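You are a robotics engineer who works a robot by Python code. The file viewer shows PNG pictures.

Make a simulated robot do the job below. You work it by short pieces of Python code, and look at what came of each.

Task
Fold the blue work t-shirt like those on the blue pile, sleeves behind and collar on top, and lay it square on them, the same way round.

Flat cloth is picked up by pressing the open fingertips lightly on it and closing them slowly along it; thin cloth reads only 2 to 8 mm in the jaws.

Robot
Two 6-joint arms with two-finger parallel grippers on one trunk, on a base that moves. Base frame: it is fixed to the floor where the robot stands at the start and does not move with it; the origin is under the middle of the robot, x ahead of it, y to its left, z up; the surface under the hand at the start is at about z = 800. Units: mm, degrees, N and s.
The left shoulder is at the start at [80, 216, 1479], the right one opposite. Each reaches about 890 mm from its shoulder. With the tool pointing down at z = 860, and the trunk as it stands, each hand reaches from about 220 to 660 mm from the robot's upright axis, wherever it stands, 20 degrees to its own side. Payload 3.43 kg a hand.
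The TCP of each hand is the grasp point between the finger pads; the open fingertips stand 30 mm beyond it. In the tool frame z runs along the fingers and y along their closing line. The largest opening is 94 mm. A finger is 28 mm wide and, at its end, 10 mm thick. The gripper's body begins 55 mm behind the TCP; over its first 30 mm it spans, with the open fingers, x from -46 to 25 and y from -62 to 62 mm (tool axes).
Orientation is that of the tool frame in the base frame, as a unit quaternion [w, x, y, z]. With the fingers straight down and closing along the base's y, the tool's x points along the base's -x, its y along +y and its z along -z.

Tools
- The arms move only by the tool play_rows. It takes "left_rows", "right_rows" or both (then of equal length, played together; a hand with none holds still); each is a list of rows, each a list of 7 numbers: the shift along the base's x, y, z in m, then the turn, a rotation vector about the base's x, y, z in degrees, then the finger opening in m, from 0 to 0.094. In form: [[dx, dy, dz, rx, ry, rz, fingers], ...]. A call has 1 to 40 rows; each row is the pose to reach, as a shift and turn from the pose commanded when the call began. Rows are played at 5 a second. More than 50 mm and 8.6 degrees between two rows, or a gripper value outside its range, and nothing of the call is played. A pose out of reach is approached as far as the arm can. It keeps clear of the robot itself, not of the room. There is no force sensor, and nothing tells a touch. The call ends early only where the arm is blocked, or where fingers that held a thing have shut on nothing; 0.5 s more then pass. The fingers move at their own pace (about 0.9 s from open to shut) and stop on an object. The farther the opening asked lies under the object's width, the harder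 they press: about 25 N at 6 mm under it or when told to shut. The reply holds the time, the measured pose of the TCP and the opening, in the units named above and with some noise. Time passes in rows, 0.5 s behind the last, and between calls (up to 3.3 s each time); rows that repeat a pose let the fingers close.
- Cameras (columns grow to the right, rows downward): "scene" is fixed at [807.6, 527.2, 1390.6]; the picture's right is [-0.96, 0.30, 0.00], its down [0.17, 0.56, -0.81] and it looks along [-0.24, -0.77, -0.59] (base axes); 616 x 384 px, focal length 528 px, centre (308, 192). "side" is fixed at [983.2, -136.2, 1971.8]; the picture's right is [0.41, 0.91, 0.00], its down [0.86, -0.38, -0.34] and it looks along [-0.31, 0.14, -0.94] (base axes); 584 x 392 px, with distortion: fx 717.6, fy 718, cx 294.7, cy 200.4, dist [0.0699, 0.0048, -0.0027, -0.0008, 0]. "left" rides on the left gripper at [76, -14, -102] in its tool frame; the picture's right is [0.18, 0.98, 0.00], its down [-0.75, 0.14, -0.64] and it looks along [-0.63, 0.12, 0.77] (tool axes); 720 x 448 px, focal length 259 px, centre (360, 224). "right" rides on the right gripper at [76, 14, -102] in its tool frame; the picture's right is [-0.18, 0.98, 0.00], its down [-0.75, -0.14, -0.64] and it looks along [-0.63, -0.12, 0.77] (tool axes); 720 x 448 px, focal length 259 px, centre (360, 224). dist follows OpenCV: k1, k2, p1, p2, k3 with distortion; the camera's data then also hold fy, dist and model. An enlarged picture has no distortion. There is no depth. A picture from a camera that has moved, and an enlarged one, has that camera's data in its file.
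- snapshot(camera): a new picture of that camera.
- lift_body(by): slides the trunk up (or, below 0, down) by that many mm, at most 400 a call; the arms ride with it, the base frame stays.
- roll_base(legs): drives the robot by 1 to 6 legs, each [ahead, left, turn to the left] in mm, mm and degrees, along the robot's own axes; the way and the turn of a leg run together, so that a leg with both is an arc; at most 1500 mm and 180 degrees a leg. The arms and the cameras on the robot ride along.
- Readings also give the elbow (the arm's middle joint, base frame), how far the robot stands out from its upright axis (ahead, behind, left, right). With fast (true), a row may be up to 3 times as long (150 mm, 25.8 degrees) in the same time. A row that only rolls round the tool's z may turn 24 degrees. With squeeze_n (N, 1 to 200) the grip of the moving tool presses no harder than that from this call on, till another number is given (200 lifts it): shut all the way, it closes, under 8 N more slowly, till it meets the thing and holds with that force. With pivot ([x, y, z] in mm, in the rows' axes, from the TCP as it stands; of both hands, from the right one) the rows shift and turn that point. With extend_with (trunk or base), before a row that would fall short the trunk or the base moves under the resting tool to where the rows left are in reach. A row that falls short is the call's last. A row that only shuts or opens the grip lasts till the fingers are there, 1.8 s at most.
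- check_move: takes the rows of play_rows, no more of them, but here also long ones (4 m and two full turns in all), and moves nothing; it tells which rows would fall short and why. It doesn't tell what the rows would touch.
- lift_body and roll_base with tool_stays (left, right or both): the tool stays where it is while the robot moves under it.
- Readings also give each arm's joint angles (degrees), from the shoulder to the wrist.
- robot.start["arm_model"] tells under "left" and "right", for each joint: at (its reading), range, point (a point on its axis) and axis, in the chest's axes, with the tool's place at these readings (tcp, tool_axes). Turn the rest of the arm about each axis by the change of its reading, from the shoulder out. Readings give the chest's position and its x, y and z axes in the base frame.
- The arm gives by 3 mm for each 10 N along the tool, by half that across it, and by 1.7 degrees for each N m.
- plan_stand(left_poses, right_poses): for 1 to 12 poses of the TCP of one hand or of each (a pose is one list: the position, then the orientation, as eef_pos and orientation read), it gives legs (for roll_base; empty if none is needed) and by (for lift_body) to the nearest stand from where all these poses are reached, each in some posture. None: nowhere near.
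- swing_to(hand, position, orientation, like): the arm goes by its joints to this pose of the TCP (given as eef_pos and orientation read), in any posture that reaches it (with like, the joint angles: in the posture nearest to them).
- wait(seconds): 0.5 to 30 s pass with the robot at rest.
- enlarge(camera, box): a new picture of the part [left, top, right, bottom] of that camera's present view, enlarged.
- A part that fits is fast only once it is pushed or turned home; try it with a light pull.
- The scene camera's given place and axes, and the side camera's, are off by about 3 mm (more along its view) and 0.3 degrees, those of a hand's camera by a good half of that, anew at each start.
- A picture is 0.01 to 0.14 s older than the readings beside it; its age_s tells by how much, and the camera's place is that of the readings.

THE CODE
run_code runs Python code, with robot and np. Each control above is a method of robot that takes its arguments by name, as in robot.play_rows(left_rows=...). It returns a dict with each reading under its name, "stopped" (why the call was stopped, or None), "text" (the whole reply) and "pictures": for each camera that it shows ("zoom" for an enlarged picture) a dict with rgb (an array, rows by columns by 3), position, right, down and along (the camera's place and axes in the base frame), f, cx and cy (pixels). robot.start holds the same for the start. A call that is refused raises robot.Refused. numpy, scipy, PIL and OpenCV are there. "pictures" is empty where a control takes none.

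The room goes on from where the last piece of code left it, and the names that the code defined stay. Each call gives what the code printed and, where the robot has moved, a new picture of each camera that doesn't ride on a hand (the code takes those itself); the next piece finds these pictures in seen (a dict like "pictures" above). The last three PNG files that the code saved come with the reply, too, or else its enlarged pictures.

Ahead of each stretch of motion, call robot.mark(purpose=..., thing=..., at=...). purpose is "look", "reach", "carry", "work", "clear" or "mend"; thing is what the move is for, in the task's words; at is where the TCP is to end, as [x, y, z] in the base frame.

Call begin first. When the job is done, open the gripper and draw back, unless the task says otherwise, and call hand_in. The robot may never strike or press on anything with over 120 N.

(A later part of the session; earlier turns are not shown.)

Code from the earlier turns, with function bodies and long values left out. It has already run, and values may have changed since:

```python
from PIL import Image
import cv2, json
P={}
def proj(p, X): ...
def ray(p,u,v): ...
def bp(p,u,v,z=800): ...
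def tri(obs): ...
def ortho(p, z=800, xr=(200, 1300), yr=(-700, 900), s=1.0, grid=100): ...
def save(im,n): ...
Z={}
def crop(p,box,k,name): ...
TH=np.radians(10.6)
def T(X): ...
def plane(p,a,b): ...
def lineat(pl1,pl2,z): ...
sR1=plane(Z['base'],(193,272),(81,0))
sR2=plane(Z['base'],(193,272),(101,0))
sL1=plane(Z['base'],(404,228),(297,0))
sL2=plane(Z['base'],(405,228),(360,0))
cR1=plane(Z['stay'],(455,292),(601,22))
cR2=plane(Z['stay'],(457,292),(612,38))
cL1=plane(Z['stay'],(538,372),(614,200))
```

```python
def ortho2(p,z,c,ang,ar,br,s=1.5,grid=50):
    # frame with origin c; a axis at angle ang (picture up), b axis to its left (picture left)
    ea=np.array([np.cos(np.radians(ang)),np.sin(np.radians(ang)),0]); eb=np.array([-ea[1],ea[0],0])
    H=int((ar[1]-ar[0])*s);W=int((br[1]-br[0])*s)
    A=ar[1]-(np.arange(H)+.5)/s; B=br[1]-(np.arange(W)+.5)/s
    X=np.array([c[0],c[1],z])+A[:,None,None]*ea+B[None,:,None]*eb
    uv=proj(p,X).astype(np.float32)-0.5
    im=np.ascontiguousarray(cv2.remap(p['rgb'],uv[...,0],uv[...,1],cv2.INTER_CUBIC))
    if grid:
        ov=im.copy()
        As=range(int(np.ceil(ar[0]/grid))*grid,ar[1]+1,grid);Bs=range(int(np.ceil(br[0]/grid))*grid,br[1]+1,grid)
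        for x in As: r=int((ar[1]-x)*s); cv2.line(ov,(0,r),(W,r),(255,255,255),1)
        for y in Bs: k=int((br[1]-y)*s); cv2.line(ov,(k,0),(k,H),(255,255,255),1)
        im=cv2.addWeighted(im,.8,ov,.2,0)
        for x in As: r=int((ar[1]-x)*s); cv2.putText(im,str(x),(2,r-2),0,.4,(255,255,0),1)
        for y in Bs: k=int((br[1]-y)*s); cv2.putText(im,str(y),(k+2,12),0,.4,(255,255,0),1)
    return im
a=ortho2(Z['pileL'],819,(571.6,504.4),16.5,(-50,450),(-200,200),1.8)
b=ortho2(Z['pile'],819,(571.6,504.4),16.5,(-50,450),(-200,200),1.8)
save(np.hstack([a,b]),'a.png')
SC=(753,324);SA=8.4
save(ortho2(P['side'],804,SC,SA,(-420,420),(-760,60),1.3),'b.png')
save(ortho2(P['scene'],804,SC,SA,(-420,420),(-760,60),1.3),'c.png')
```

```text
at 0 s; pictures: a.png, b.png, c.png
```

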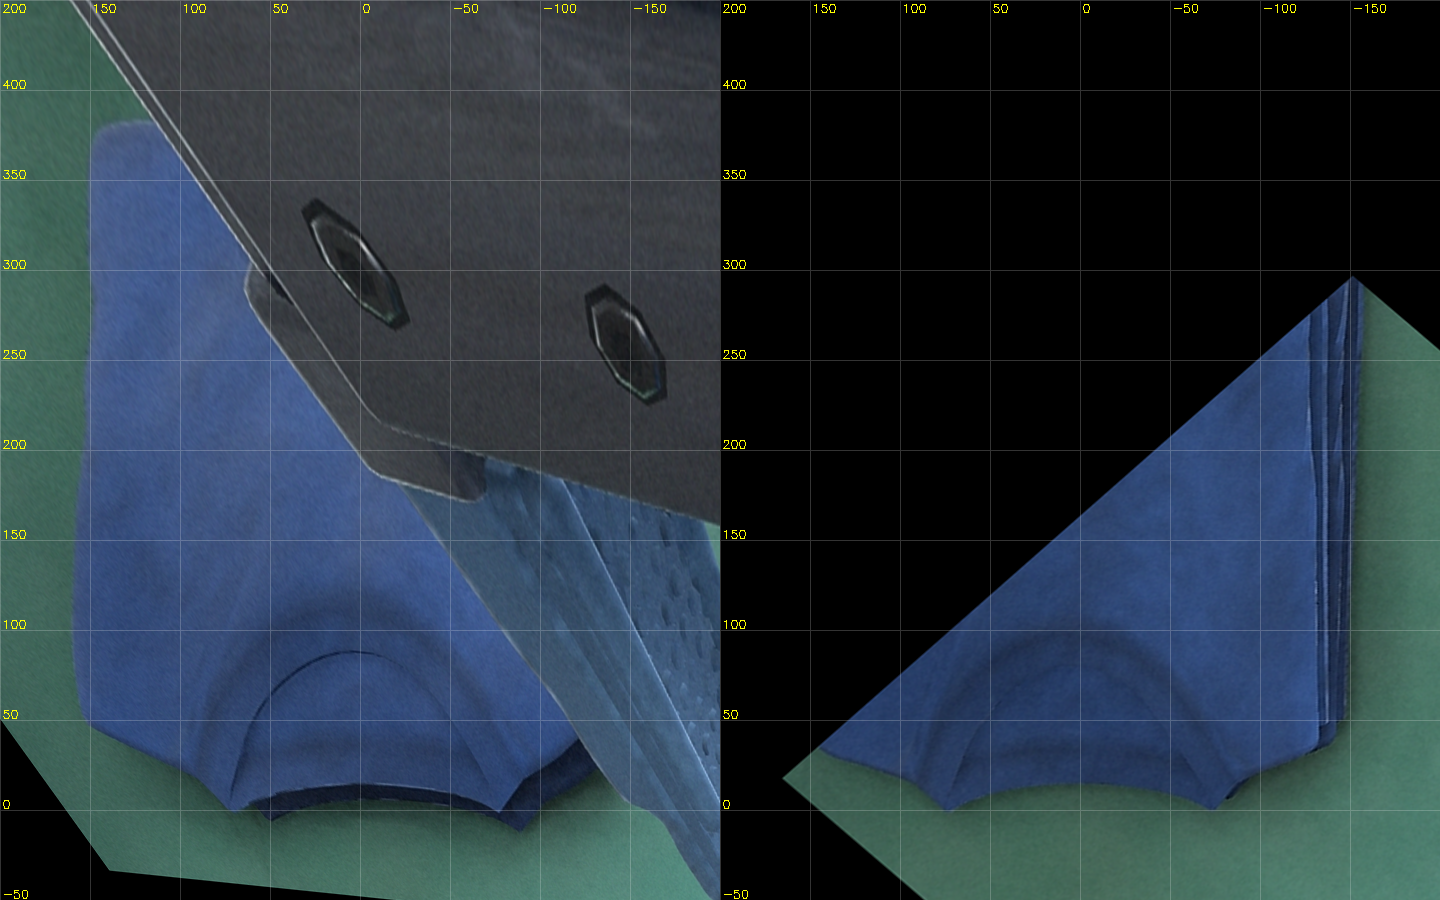

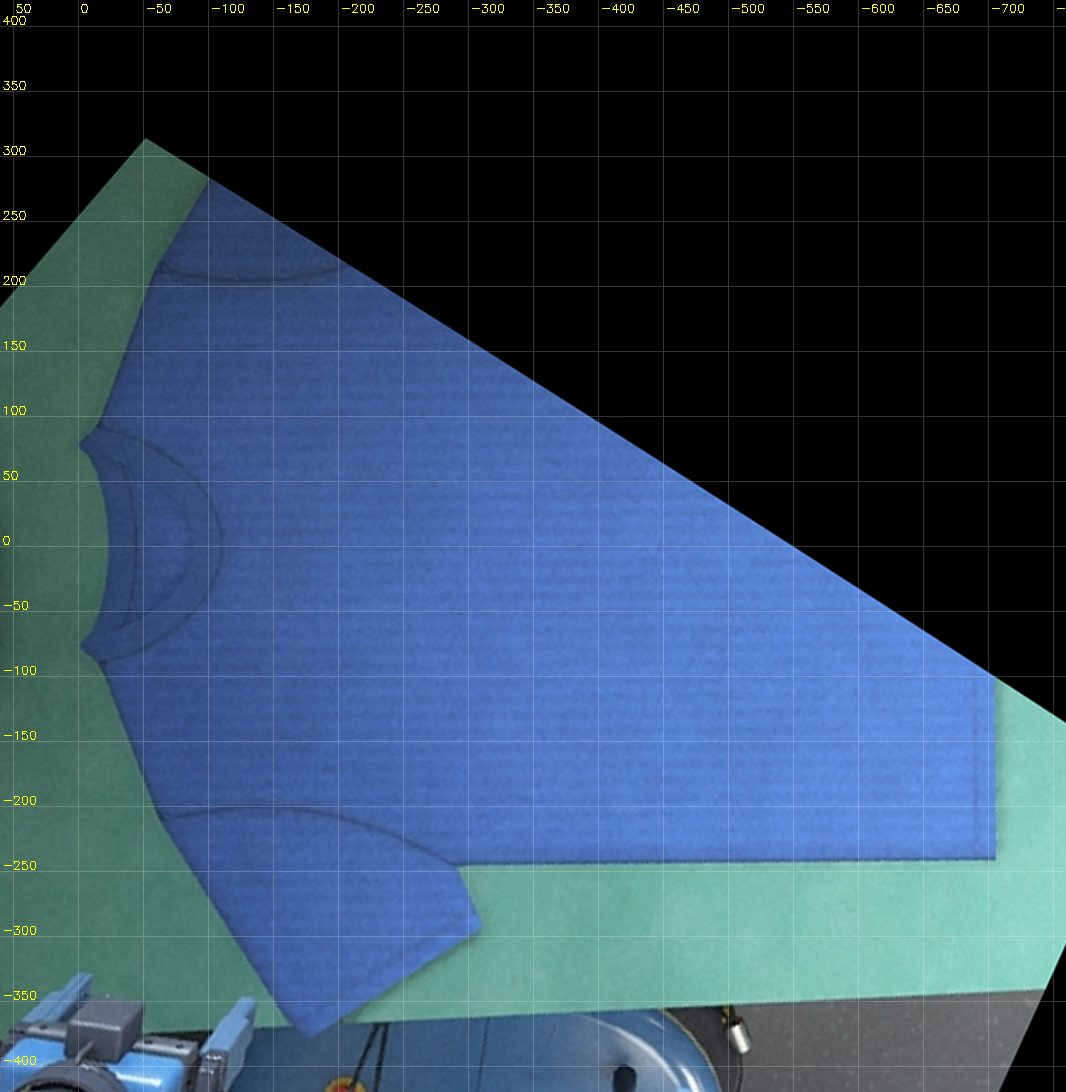

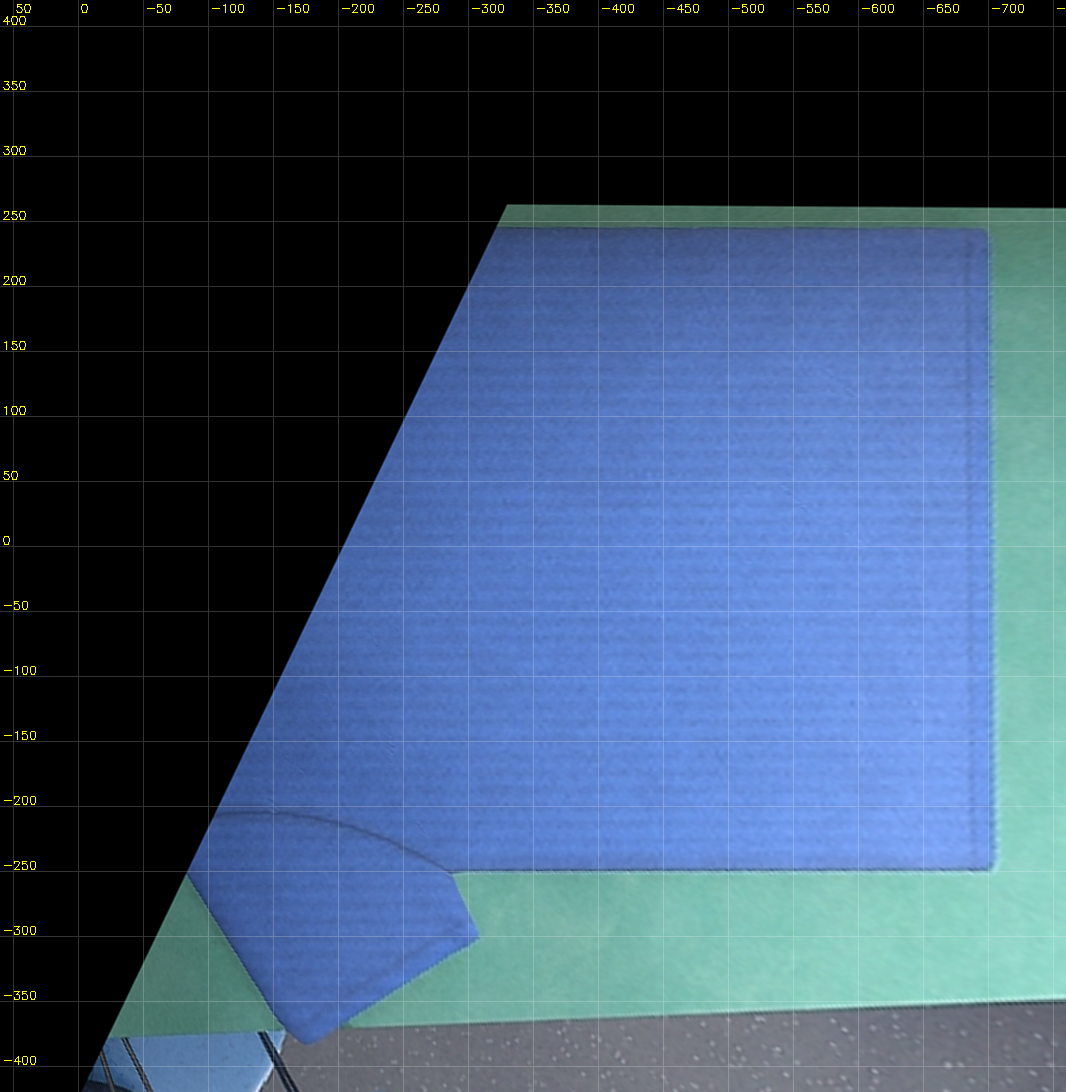

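```python
from scipy.spatial.transform import Rotation as Rot
from scipy.optimize import least_squares
AM=robot.start['arm_model']
def fk(h,q):
    m=AM[h]; R=np.eye(3); t=np.zeros(3); pts=[]
    for i in range(7):
        p=np.array(m['point'][i]); pts.append(R@p+t)
        a=np.array(m['axis'][i],float)
        if np.linalg.norm(a)<.5: continue
        Ri=Rot.from_rotvec(a/np.linalg.norm(a)*np.radians(q[i]-m['at'][i])).as_matrix()
        t=R@(p-Ri@p)+t; R=R@Ri
    return R@np.array(m['tcp'])+t, R@np.array(m['tool_axes']).T, pts
IDX=[0,1,3,4,5,6]
def ik(h,p,Rm,q0=None):
    m=AM[h]; q0=np.array(m['at'] if q0 is None else q0,float)
    lo=np.array([m['range'][i][0] for i in IDX]);hi=np.array([m['range'][i][1] for i in IDX])
    def f(x):
        q=np.zeros(7);q[IDX]=x; P_,R_,_=fk(h,q)
        return np.r_[P_-p, 300*Rot.from_matrix(R_@Rm.T).as_rotvec()]
    r=least_squares(f,np.clip(q0[IDX],lo+.01,hi-.01),bounds=(lo,hi),max_nfev=60)
    q=np.zeros(7);q[IDX]=r.x
    return q,np.linalg.norm(r.fun)
R0=np.array([[-1,0,0],[0,1,0],[0,0,-1.]])
def Rz(a): return Rot.from_euler('z',a,degrees=True).as_matrix()
def Ry(a): return Rot.from_euler('y',a,degrees=True).as_matrix()
def Rx(a): return Rot.from_euler('x',a,degrees=True).as_matrix()
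# reach table in chest frame: left hand at lateral 320, tilt forward
for tilt in (0,20,40):
    print('tilt',tilt)
    for dz in (-650,-600,-550,-500,-450,-400,-350,-300,-250,-200):
        ok=[]
        for x in range(150,900,25):
            q,e=ik('left',np.array([x,320,dz]),Ry(-tilt)@Rz(-90)@R0,[10,20,0,80,0,-100,80])
            if e<1.5: ok.append(x)
        print(dz,(min(ok),max(ok)) if ok else None)
```

```text
tilt 0
-650 (150, 575)
-600 (150, 625)
-550 (150, 650)
-500 (150, 675)
-450 (150, 700)
-400 (600, 725)
-350 (650, 725)
-300 (700, 750)
-250 (725, 750)
-200 (725, 750)
tilt 20
-650 (200, 625)
-600 (175, 675)
-550 (175, 725)
-500 (175, 750)
-450 (175, 775)
-400 (300, 775)
-350 (475, 800)
-300 (600, 800)
-250 (650, 825)
-200 (700, 825)
tilt 40
-650 (150, 675)
-600 (150, 700)
-550 (250, 750)
-500 (250, 775)
-450 (225, 800)
-400 (250, 825)
-350 (375, 850)
-300 (425, 850)
-250 (450, 875)
-200 (550, 875)
at 0 s; pictures: none, as the robot has not moved
```

```python
es=np.array([np.cos(np.radians(SA)),np.sin(np.radians(SA)),0]); el=np.array([-es[1],es[0],0]); ez=np.array([0,0,1.])
def S(s,l,z): return np.array([SC[0],SC[1],0])+s*es+l*el+z*ez
def toS(X):
    d=np.asarray(X,float)-np.array([SC[0],SC[1],0]); return np.round([d@es,d@el,d[2]],1)
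def show(r):
    for k in ['t','stopped','left_eef_pos','left_orientation','left_grip_width','right_eef_pos','right_orientation','right_grip_width','robot x, y, heading','chest position','left_joint angles','right_joint angles','left_elbow','right_elbow','stands out']:
        if k in r: print(k,r[k])
    print('S left',toS(r['left_eef_pos']),'S right',toS(r['right_eef_pos']))
def leg_to(r,xy,hd):
    x,y,h=r['robot x, y, heading']; t=hd-h
    d=Rz(-(h+t/2))@np.array([xy[0]-x,xy[1]-y,0])
    return [float(d[0]),float(d[1]),float(t)]
goal=S(-572,-370,0); lg=leg_to(robot.start,goal,SA); print(goal,lg)
robot.mark(purpose='reach',thing='blue work t-shirt',at=[float(v) for v in S(-138,-55,830)])
r=robot.roll_base(legs=[lg]); show(r); print(r['text'])
```

```text
[ 241.18694611 -125.59025553    0.        ] [230.11674808725894, -142.946491613949, 8.200000000000001]
t 2.9
stopped None
left_eef_pos [725.7, 92.3, 1034.3]
left_orientation [0.0, -0.072, 0.997, 0.0]
left_grip_width 93.9
right_eef_pos [753.2, -296.7, 1012.1]
right_orientation [0.0, -0.073, 0.997, -0.001]
right_grip_width 93.9
robot x, y, heading [240.4, -126.5, 8.2]
chest position [239.5, -125.4, 1479.3]
left_joint angles [-9.2, 15.8, 0.0, 98.9, 0.0, -114.7, 9.2]
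right_joint angles [3.9, 9.6, 0.0, 103.1, -0.1, -112.7, -4.0]
left_elbow [422.0, 97.0, 1141.0]
right_elbow [447.0, -320.0, 1128.0]
stands out [560.0, 380.0, 380.0, 380.0]
S left [ -60.9 -225.2 1034.3] S right [ -90.5 -614.1 1012.1]
t: 2.9
left_eef_pos: [725.7, 92.3, 1034.3]
left_orientation: [0.0, -0.072, 0.997, 0.0]
left_grip_width: 93.9
left_joint angles: [-9.2, 15.8, 0.0, 98.9, 0.0, -114.7, 9.2]
left_elbow: [422.0, 97.0, 1141.0]
right_eef_pos: [753.2, -296.7, 1012.1]
right_orientation: [0.0, -0.073, 0.997, -0.001]
right_grip_width: 93.9
right_joint angles: [3.9, 9.6, 0.0, 103.1, -0.1, -112.7, -4.0]
right_elbow: [447.0, -320.0, 1128.0]
trunk travel left (down, up): [-811.0, 29.0]
robot x, y, heading: [240.4, -126.5, 8.2]
stands out: [560.0, 380.0, 380.0, 380.0]
chest position: [239.5, -125.4, 1479.3]
chest axes: [[0.9895, 0.1443, 0.0005], [-0.1443, 0.9895, -0.0005], [-0.0005, 0.0005, 1.0]]
at 3 s; pictures: scene, side
```

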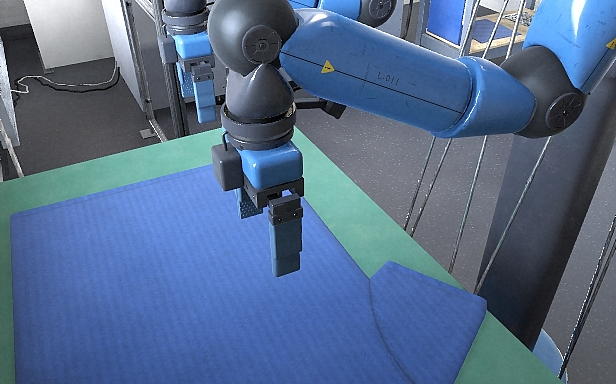

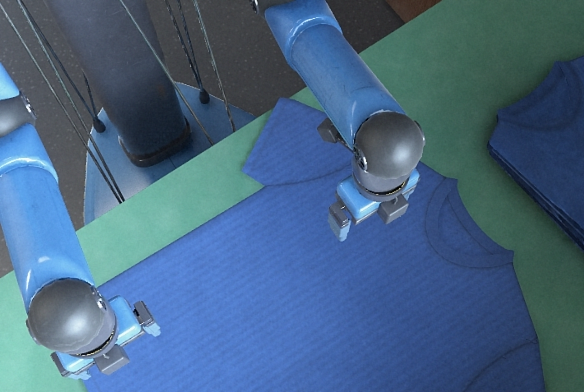

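```python
from scipy.spatial.transform import Slerp
def q2R(q): return Rot.from_quat([q[1],q[2],q[3],q[0]]).as_matrix()
def R2q(R):
    q=Rot.from_matrix(R).as_quat(); return [float(q[3]),float(q[0]),float(q[1]),float(q[2])]
CMD={}
def sync(r):
    for h in ('left','right'): CMD[h]=(np.array(r[h+'_eef_pos'],float),q2R(r[h+'_orientation']),r[h+'_grip_width'])
sync(r); LAST=r
def torows(h,path):
    p0,Rc,_=CMD[h]
    return [[*map(float,(np.asarray(p)-p0)/1000),*map(float,Rot.from_matrix(R@Rc.T).as_rotvec(degrees=True)),float(np.clip(g,0,94))/1000] for p,R,g in path]
def play(L=None,R=None,check=False,**kw):
    global LAST
    a={}
    if L is not None: a['left_rows']=torows('left',L)
    if R is not None: a['right_rows']=torows('right',R)
    if check: 
        c=robot.check_move(**a); print(c['text']); return c
    r=robot.play_rows(**a,**kw); LAST=r
    if L is not None: CMD['left']=L[-1]
    if R is not None: CMD['right']=R[-1]
    if r['stopped']: print('STOPPED',r['text'])
    return r
def ease(n,a=0.25):
    # trapezoid speed profile, n rows
    t=np.linspace(0,1,400); v=np.minimum(1,np.minimum(t,1-t)/a+0.15); s=np.cumsum(v); s=(s-s[0])/(s[-1]-s[0])
    return np.interp(np.arange(1,n+1)/n,t,s)
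def line(A,B,n,e=True):
    sl=Slerp([0,1],Rot.from_matrix([A[1],B[1]])); ts=ease(n) if e else np.arange(1,n+1)/n
    return [(A[0]+(B[0]-A[0])*t,sl(min(t,1)).as_matrix(),A[2]+(B[2]-A[2])*t) for t in ts]
def snap(*cs):
    out={}
    for c in cs: out[c]=robot.snapshot(camera=c)['pictures'][c]
    return out
def big(p,n,k=2): Image.fromarray(p['rgb']).resize((p['rgb'].shape[1]*k,p['rgb'].shape[0]*k),Image.LANCZOS).save(n)
P1=snap('left','right')
big(P1['left'],'a.png');big(P1['right'],'b.png')
RS=Rz(SA)
def RL(tilt=0): return RS@Ry(-tilt)@Rz(-90)@R0
def RR(tilt=0): return RS@Ry(-tilt)@Rz(90)@R0
L=line(CMD['left'],(S(-138,-55,880),RL(),56),14); R=line(CMD['right'],(S(-138,-684,880),RR(),56),14)
play(L,R,check=True)
```

```text
every row is in reach
at 3 s; pictures: scene, side, a.png, b.png
```

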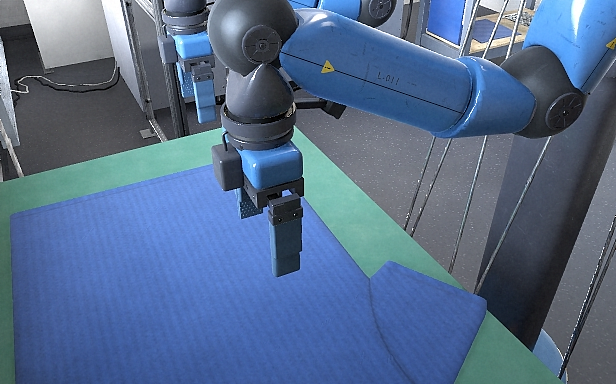

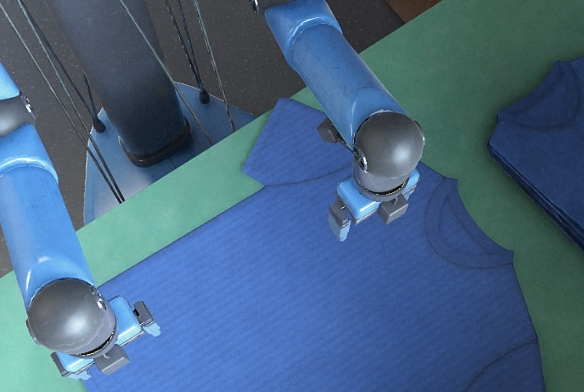

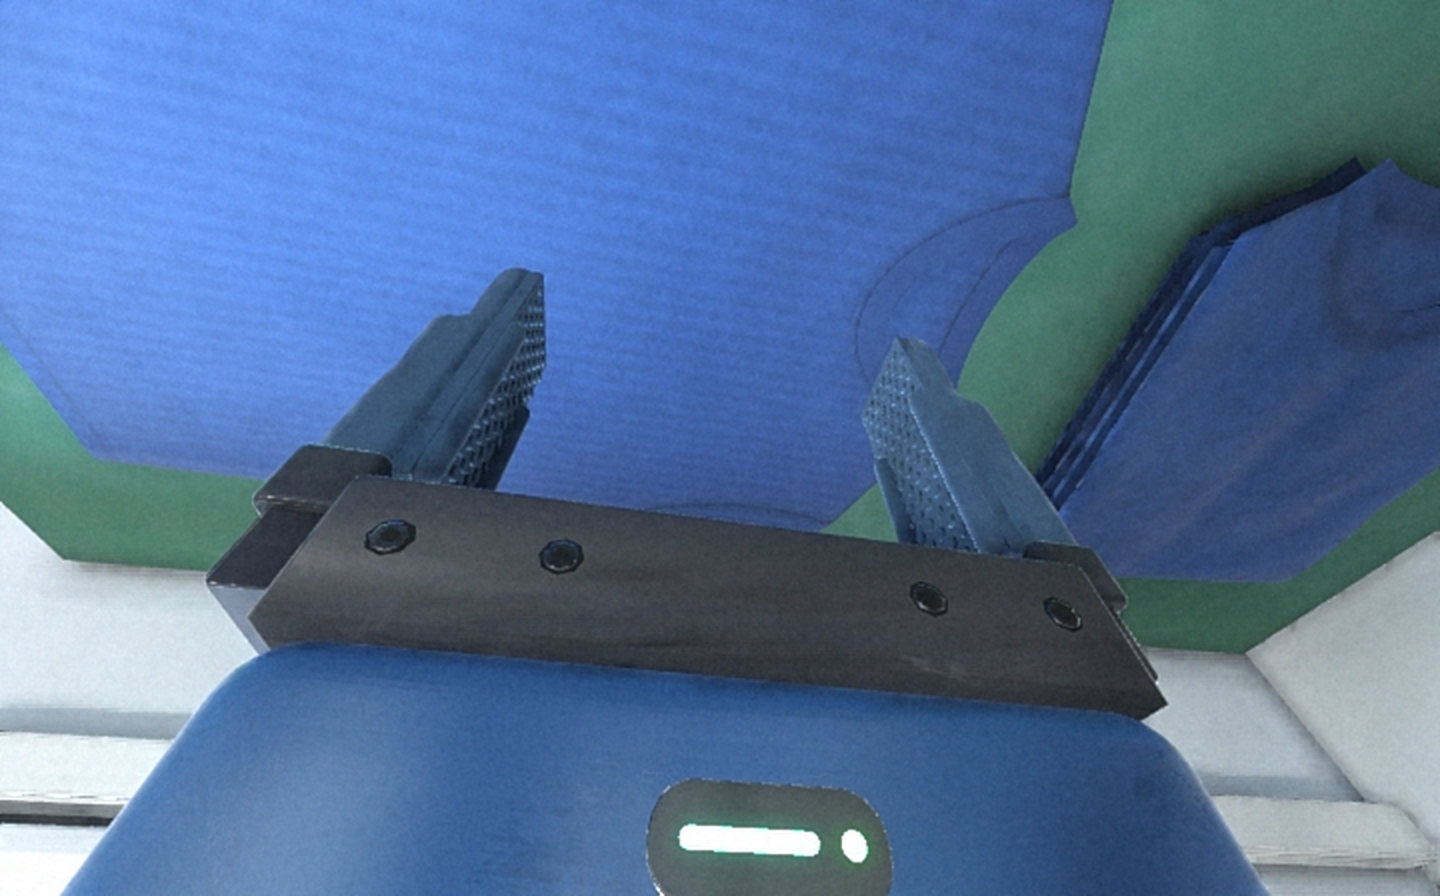

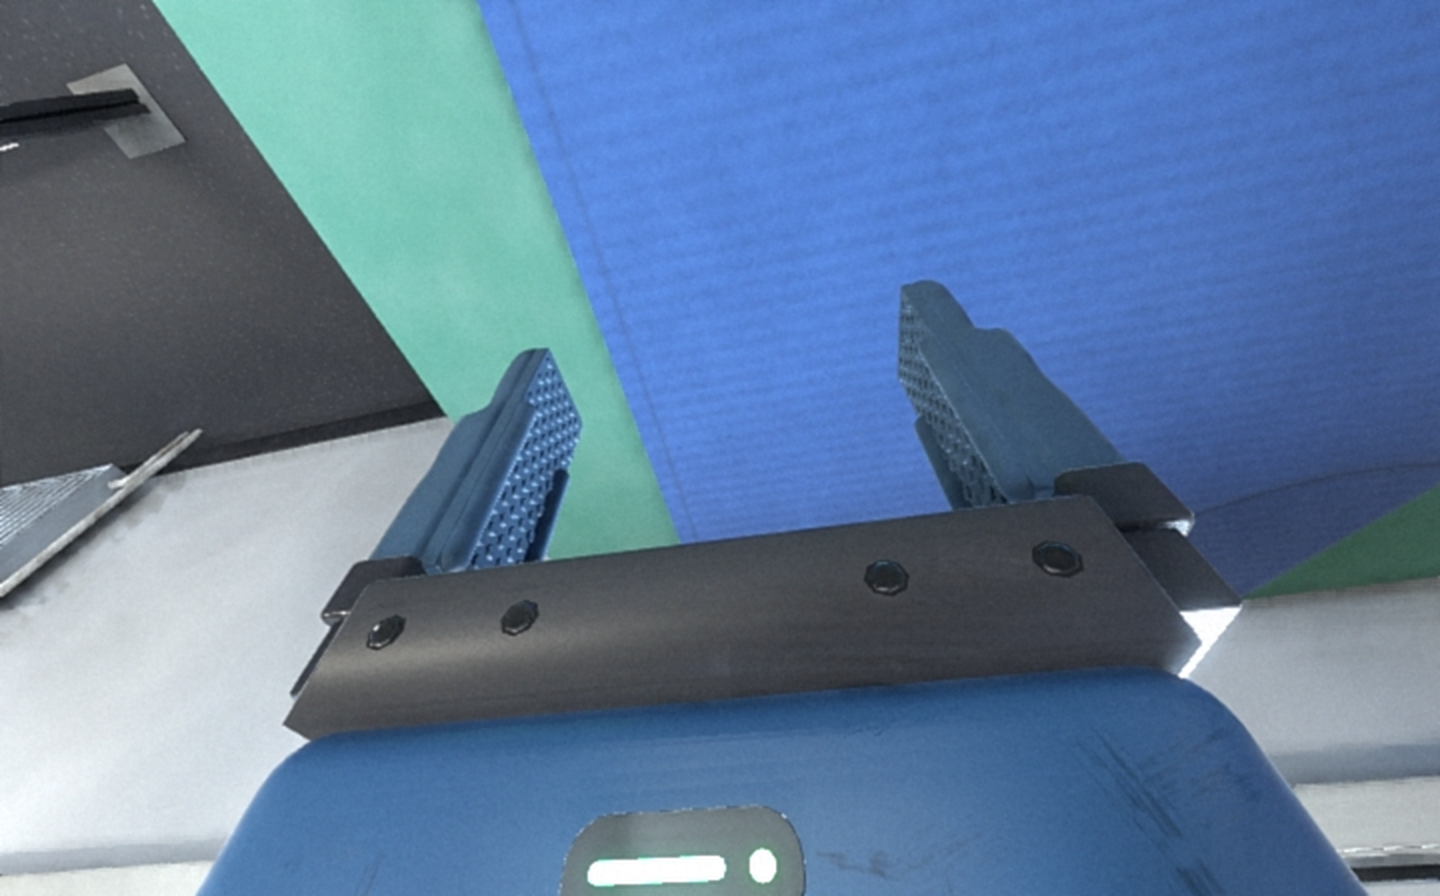

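```python
Z['pileL2']=robot.enlarge(camera='left',box=[480,60,720,310])['pictures']['zoom']
robot.mark(purpose='reach',thing='blue work t-shirt, near fold line at shoulder and hem',at=[float(v) for v in S(-138,-55,830)])
r=play(L,R); show(r)
P2=snap('left','right')
big(P2['left'],'a.png');big(P2['right'],'b.png')
a=ortho2(Z['pileL2'],826,(571.6,504.4),16.5,(-50,450),(-200,200),1.8)
b=ortho2(Z['pileL'],826,(571.6,504.4),16.5,(-50,450),(-200,200),1.8)
save(np.hstack([a,b]),'c.png')
```

```text
t 6.3
stopped None
left_eef_pos [624.9, 248.7, 880.0]
left_orientation [-0.001, 0.654, 0.756, 0.001]
left_grip_width 56.0
right_eef_pos [716.6, -373.4, 879.1]
right_orientation [0.001, 0.756, -0.654, -0.001]
right_grip_width 56.0
robot x, y, heading [240.5, -126.6, 8.2]
chest position [240.4, -126.2, 1479.2]
left_joint angles [15.7, 2.1, 0.0, 88.5, -0.1, -90.7, -105.7]
right_joint angles [15.3, 2.3, 0.0, 88.2, 0.0, -90.6, -105.4]
left_elbow [334.0, 119.0, 1119.1]
right_elbow [402.0, -334.0, 1119.0]
stands out [480.0, 380.0, 420.0, 420.0]
S left [-137.7  -55.8  880. ] S right [-137.9 -684.6  879.1]
at 6 s; pictures: scene, side, a.png, b.png, c.png
```

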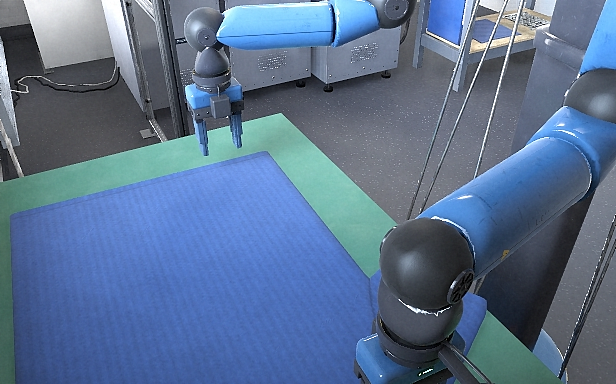

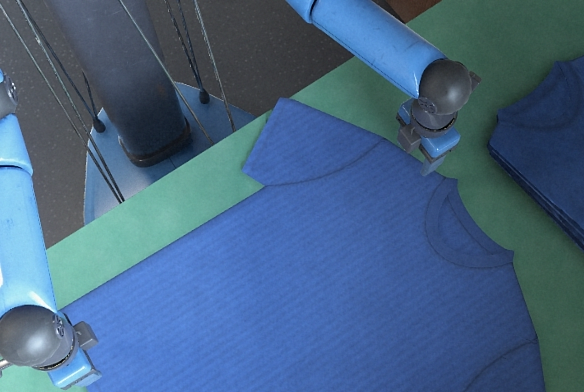

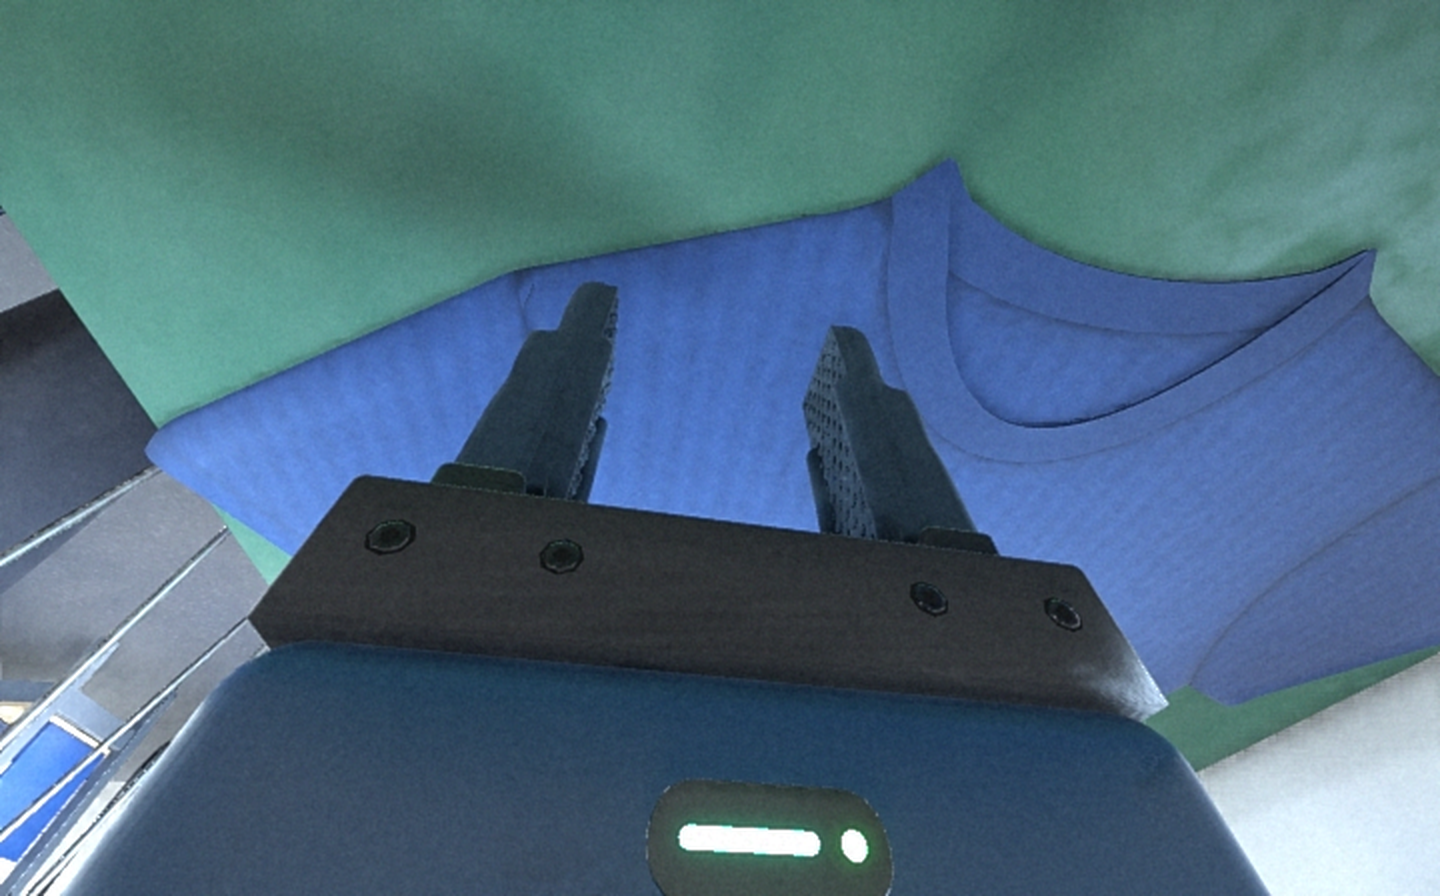

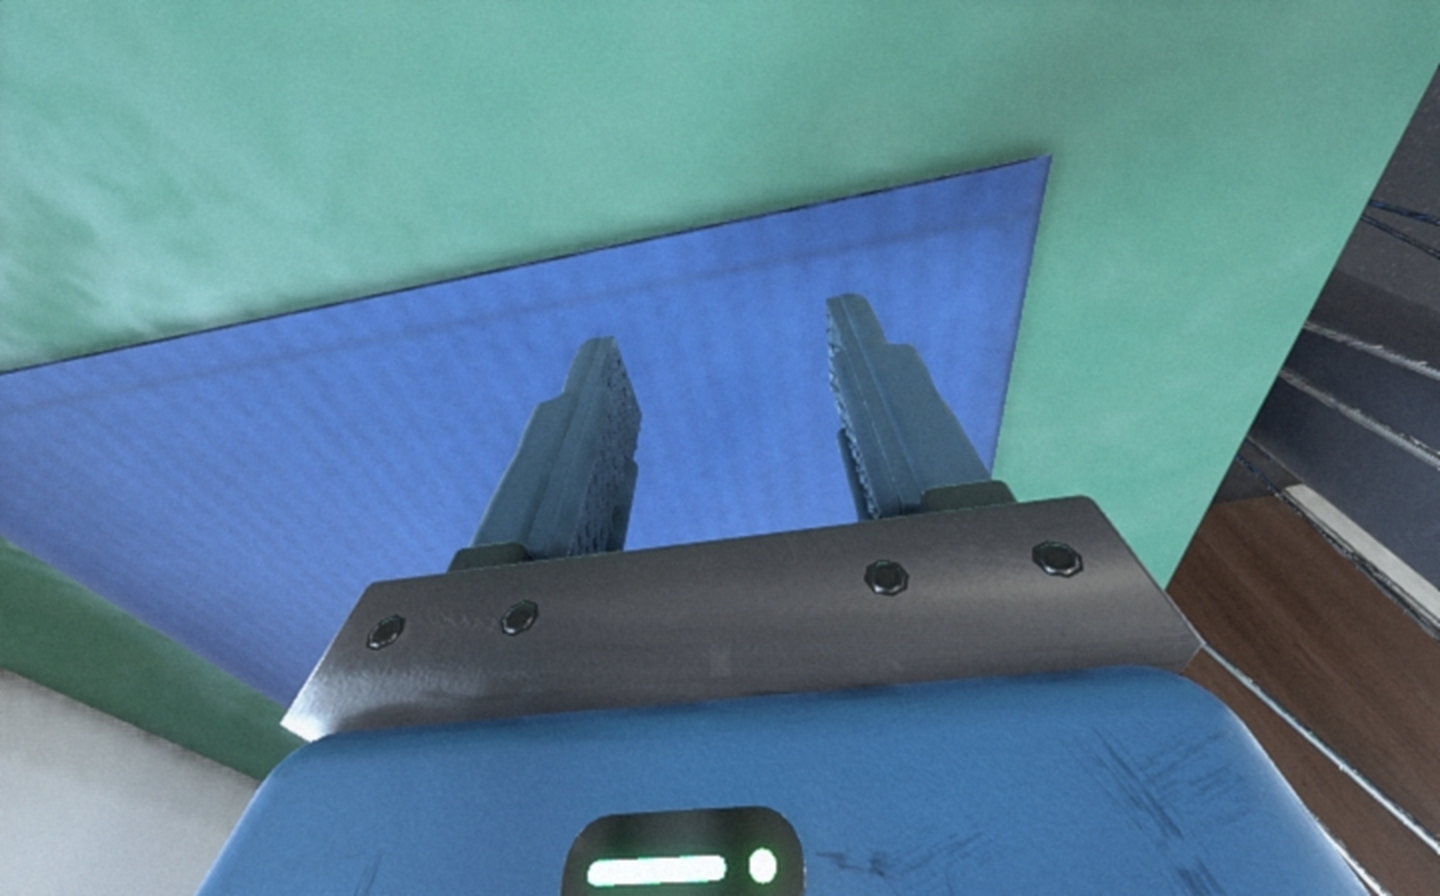

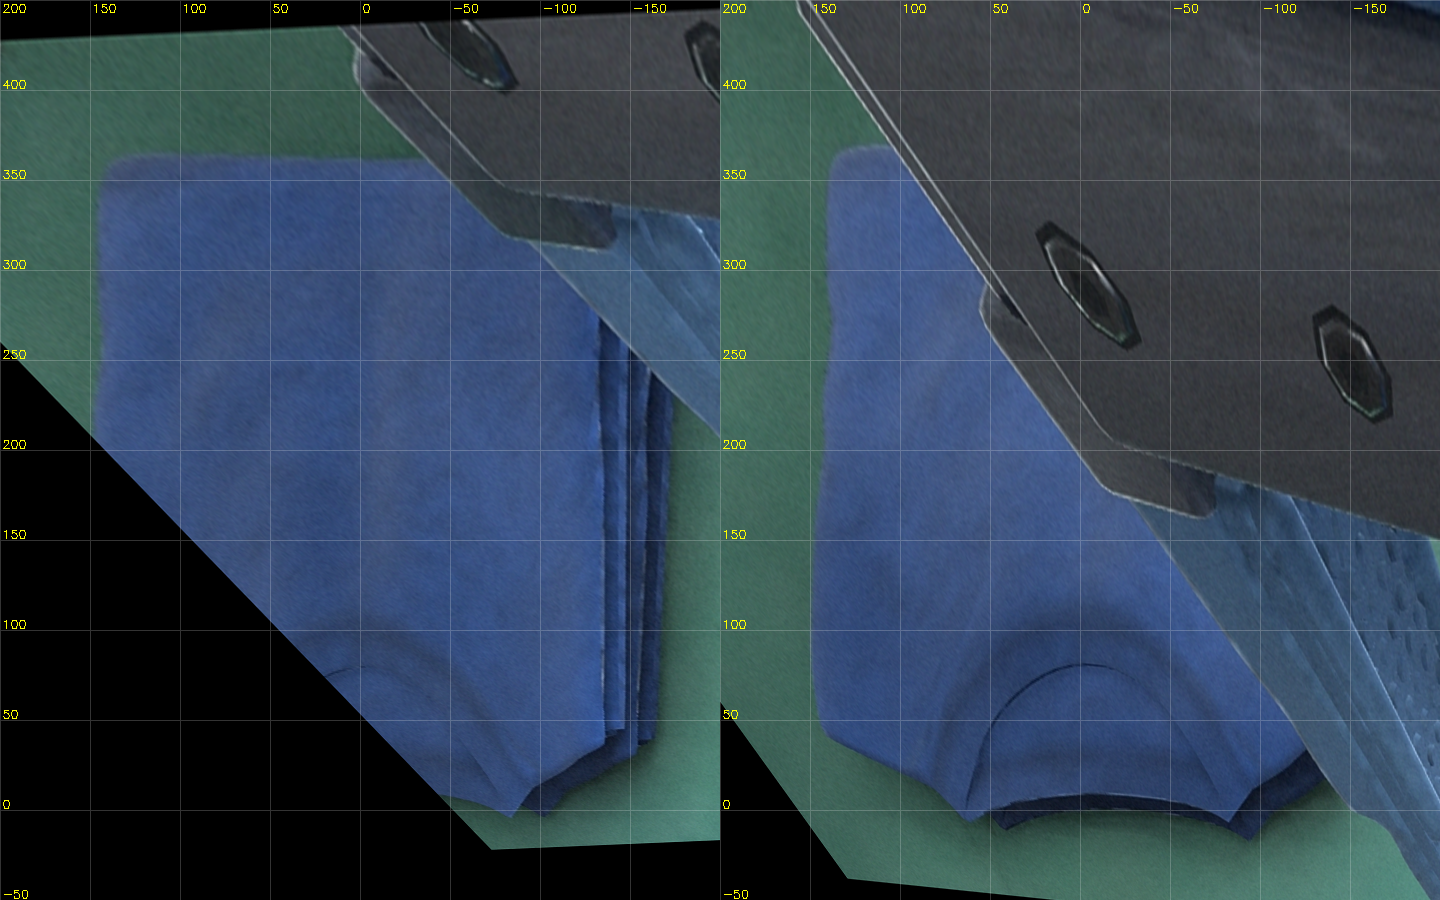

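```python
X,e=tri([(P2['left'],953/2,158/2),(P1['left'],1078/2,224/2),(Z['col'],256,56)]);print('collar near',toS(X),e)
X,e=tri([(P2['left'],953/2,158/2),(P1['left'],1078/2,224/2)]);print('collar near',toS(X),e)
X,e=tri([(P2['left'],1375/2,250/2),(Z['col'],425,273)]);print('collar far',toS(X),e)
X,e=tri([(P2['right'],1052/2,155/2),(Z['hem'],117,146),(P['scene'],268,151)]);print('hem',toS(X),e)
X,e=tri([(P2['right'],1052/2,155/2),(Z['hem'],117,146)]);print('hem',toS(X),e)
for z in (800,803,806):
    print(z,toS(bp(P2['left'],953/2,158/2,z)),toS(bp(P2['left'],1375/2,250/2,z)),toS(bp(P2['left'],517/2,270/2,z)),'|',toS(bp(P2['right'],1052/2,155/2,z)),toS(bp(P2['right'],0,373/2,z)))
a=ortho2(P2['left'],803,SC,SA,(-400,100),(-200,50),2)
b=ortho2(P2['right'],803,SC,SA,(-400,100),(-800,-550),2)
save(np.hstack([a,b]),'a.png')
```

```text
collar near [-7.820e+01 -7.000e-01  8.011e+02] [array([-4.1, -0.6]), array([0.7, 2.4]), array([-2.1,  1.7])]
collar near [-77.9  -1.3 800.1] [array([-4.6,  0.2]), array([-0.3,  2.3])]
collar far [7.760e+01 5.000e-01 8.043e+02] [array([ 0.8, -0.4]), array([-0.6,  0.2])]
hem [-249.2 -708.   797.9] [array([0.5, 1.9]), array([-10.7, -13.2]), array([-2.2,  1.3])]
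hem [-246.8 -708.2  796.6] [array([-4.4,  1.7]), array([-6.6, -5.1])]
800 [-7.51e+01 -6.00e-01  8.00e+02] [ 8.28e+01 -3.00e-01  8.00e+02] [-211.8  -62.2  800. ] | [-247.5 -709.8  800. ] [ 153.8 -706.3  800. ]
803 [-7.64e+01 -3.00e-01  8.03e+02] [ 78.9   0.  803. ] [-210.9  -60.8  803. ] | [-245.9 -710.6  803. ] [ 148.8 -707.2  803. ]
806 [-77.7   0.  806. ] [7.50e+01 4.00e-01 8.06e+02] [-209.9  -59.5  806. ] | [-244.4 -711.5  806. ] [ 143.7 -708.1  806. ]
at 6 s; pictures: a.png
```

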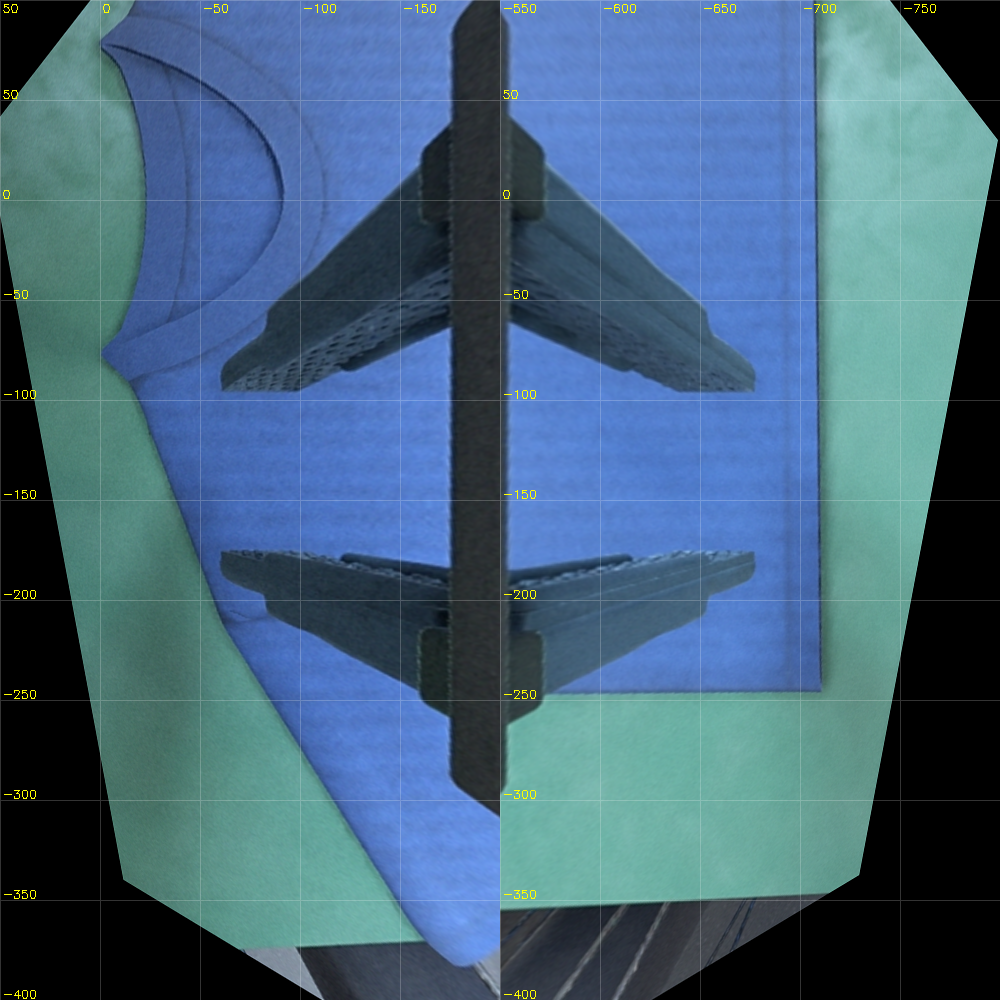

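```python
L=line(CMD['left'],(S(-139,-54,829),RL(),56),5); R=line(CMD['right'],(S(-139,-688,829),RR(),56),5)
r=play(L,R); show(r)
P3=snap('left','right')
big(P3['left'],'a.png');big(P3['right'],'b.png')
```

```text
t 7.8
stopped None
left_eef_pos [624.3, 249.5, 831.8]
left_orientation [0.002, 0.654, 0.756, 0.001]
left_grip_width 56.0
right_eef_pos [716.6, -377.0, 832.3]
right_orientation [-0.001, 0.756, -0.654, 0.0]
right_grip_width 56.0
robot x, y, heading [240.5, -126.6, 8.2]
chest position [238.0, -126.1, 1479.6]
left_joint angles [15.8, 3.7, 0.0, 77.7, 0.1, -81.3, -105.8]
right_joint angles [16.0, 4.0, 0.0, 77.4, 0.1, -81.4, -106.0]
left_elbow [344.0, 124.0, 1121.0]
right_elbow [412.0, -336.0, 1121.0]
stands out [480.0, 380.0, 420.0, 420.0]
S left [-138.2  -54.9  831.8] S right [-138.4 -688.2  832.3]
at 8 s; pictures: scene, side, a.png, b.png
```

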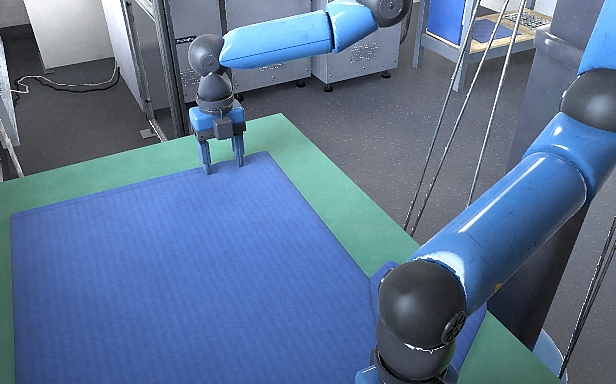

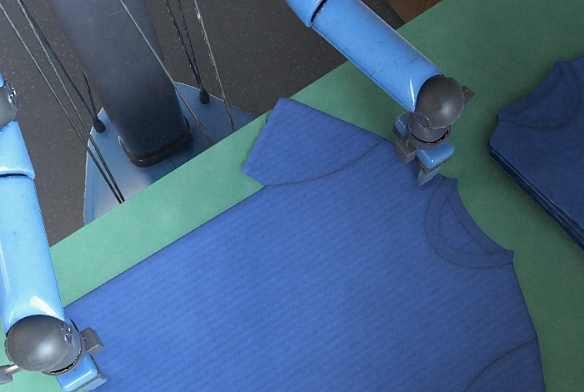

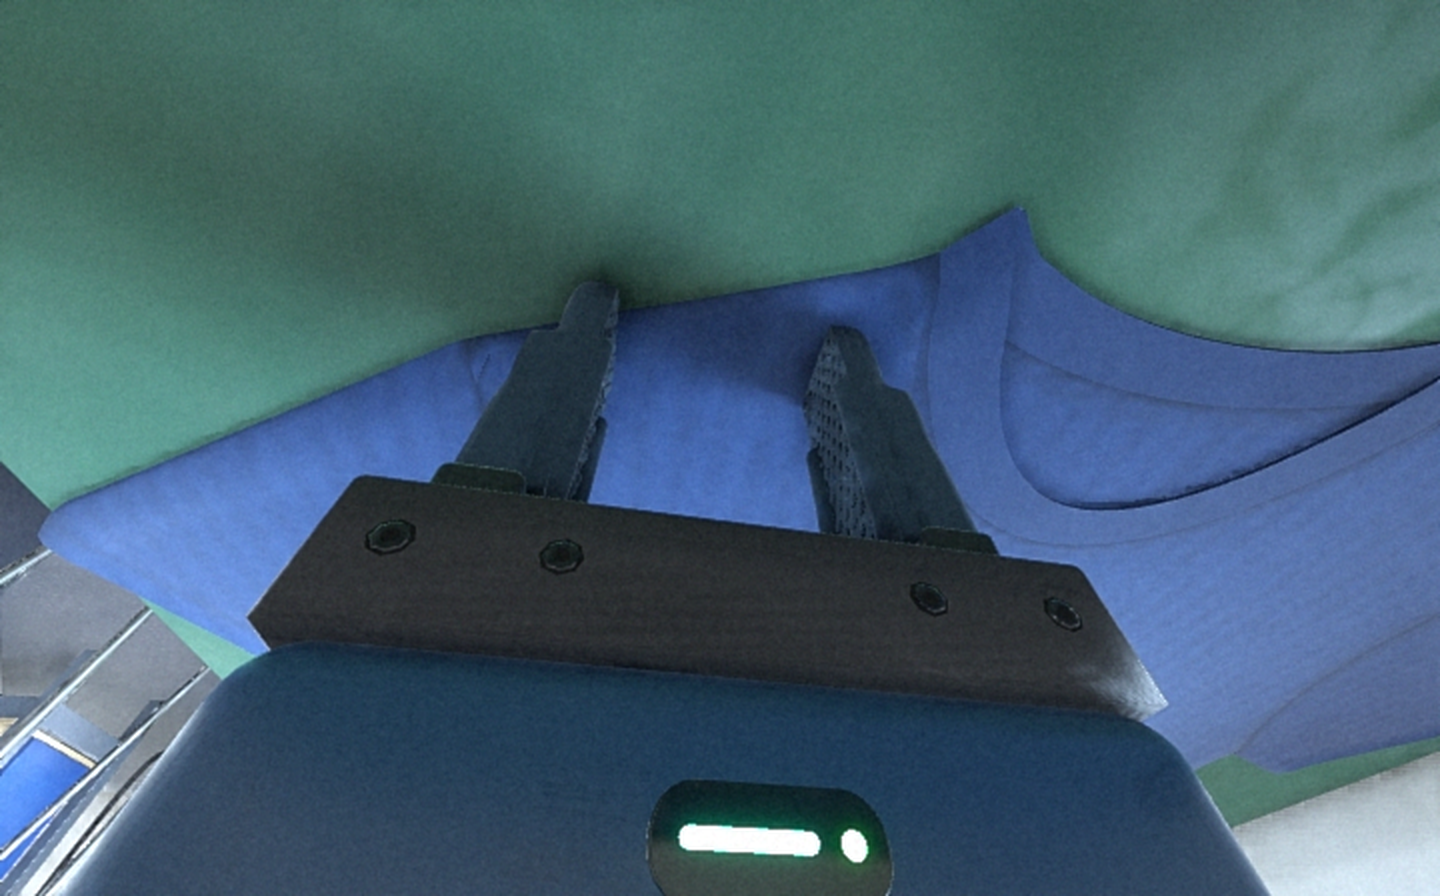

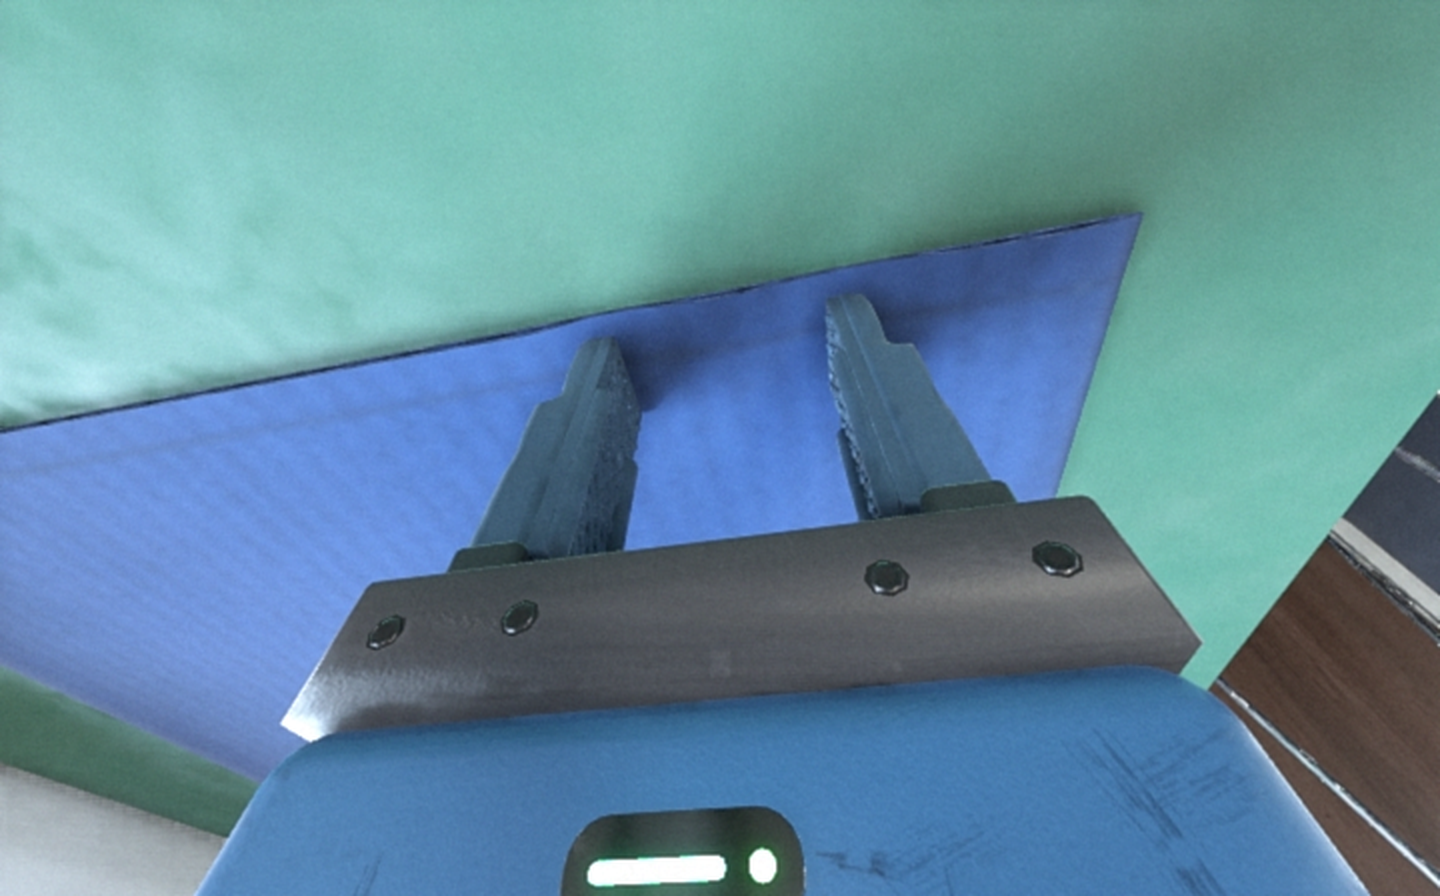

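```python
def grip(h,gs): 
    p,Rm,_=CMD[h]; return [(p,Rm,g) for g in gs]
gs=[50,44,38,32,26,20,14,7,0,0]
r=play(grip('left',gs),grip('right',gs)); show(r)
P4=snap('left','right')
big(P4['left'],'a.png');big(P4['right'],'b.png')
```

```text
t 16.0
stopped None
left_eef_pos [624.7, 250.1, 832.0]
left_orientation [0.003, 0.655, 0.756, 0.002]
left_grip_width 3.4
right_eef_pos [717.1, -377.9, 832.4]
right_orientation [-0.001, 0.756, -0.654, 0.002]
right_grip_width 6.0
robot x, y, heading [240.5, -126.6, 8.2]
chest position [239.0, -126.1, 1479.3]
left_joint angles [16.0, 3.6, 0.0, 78.0, 0.2, -81.2, -106.1]
right_joint angles [16.0, 3.8, 0.0, 77.8, 0.0, -81.3, -106.1]
left_elbow [343.0, 123.0, 1120.0]
right_elbow [411.0, -336.0, 1120.0]
stands out [480.0, 380.0, 420.0, 420.0]
S left [-137.7  -54.4  832. ] S right [-138.1 -689.1  832.4]
at 16 s; pictures: scene, side, a.png, b.png
```

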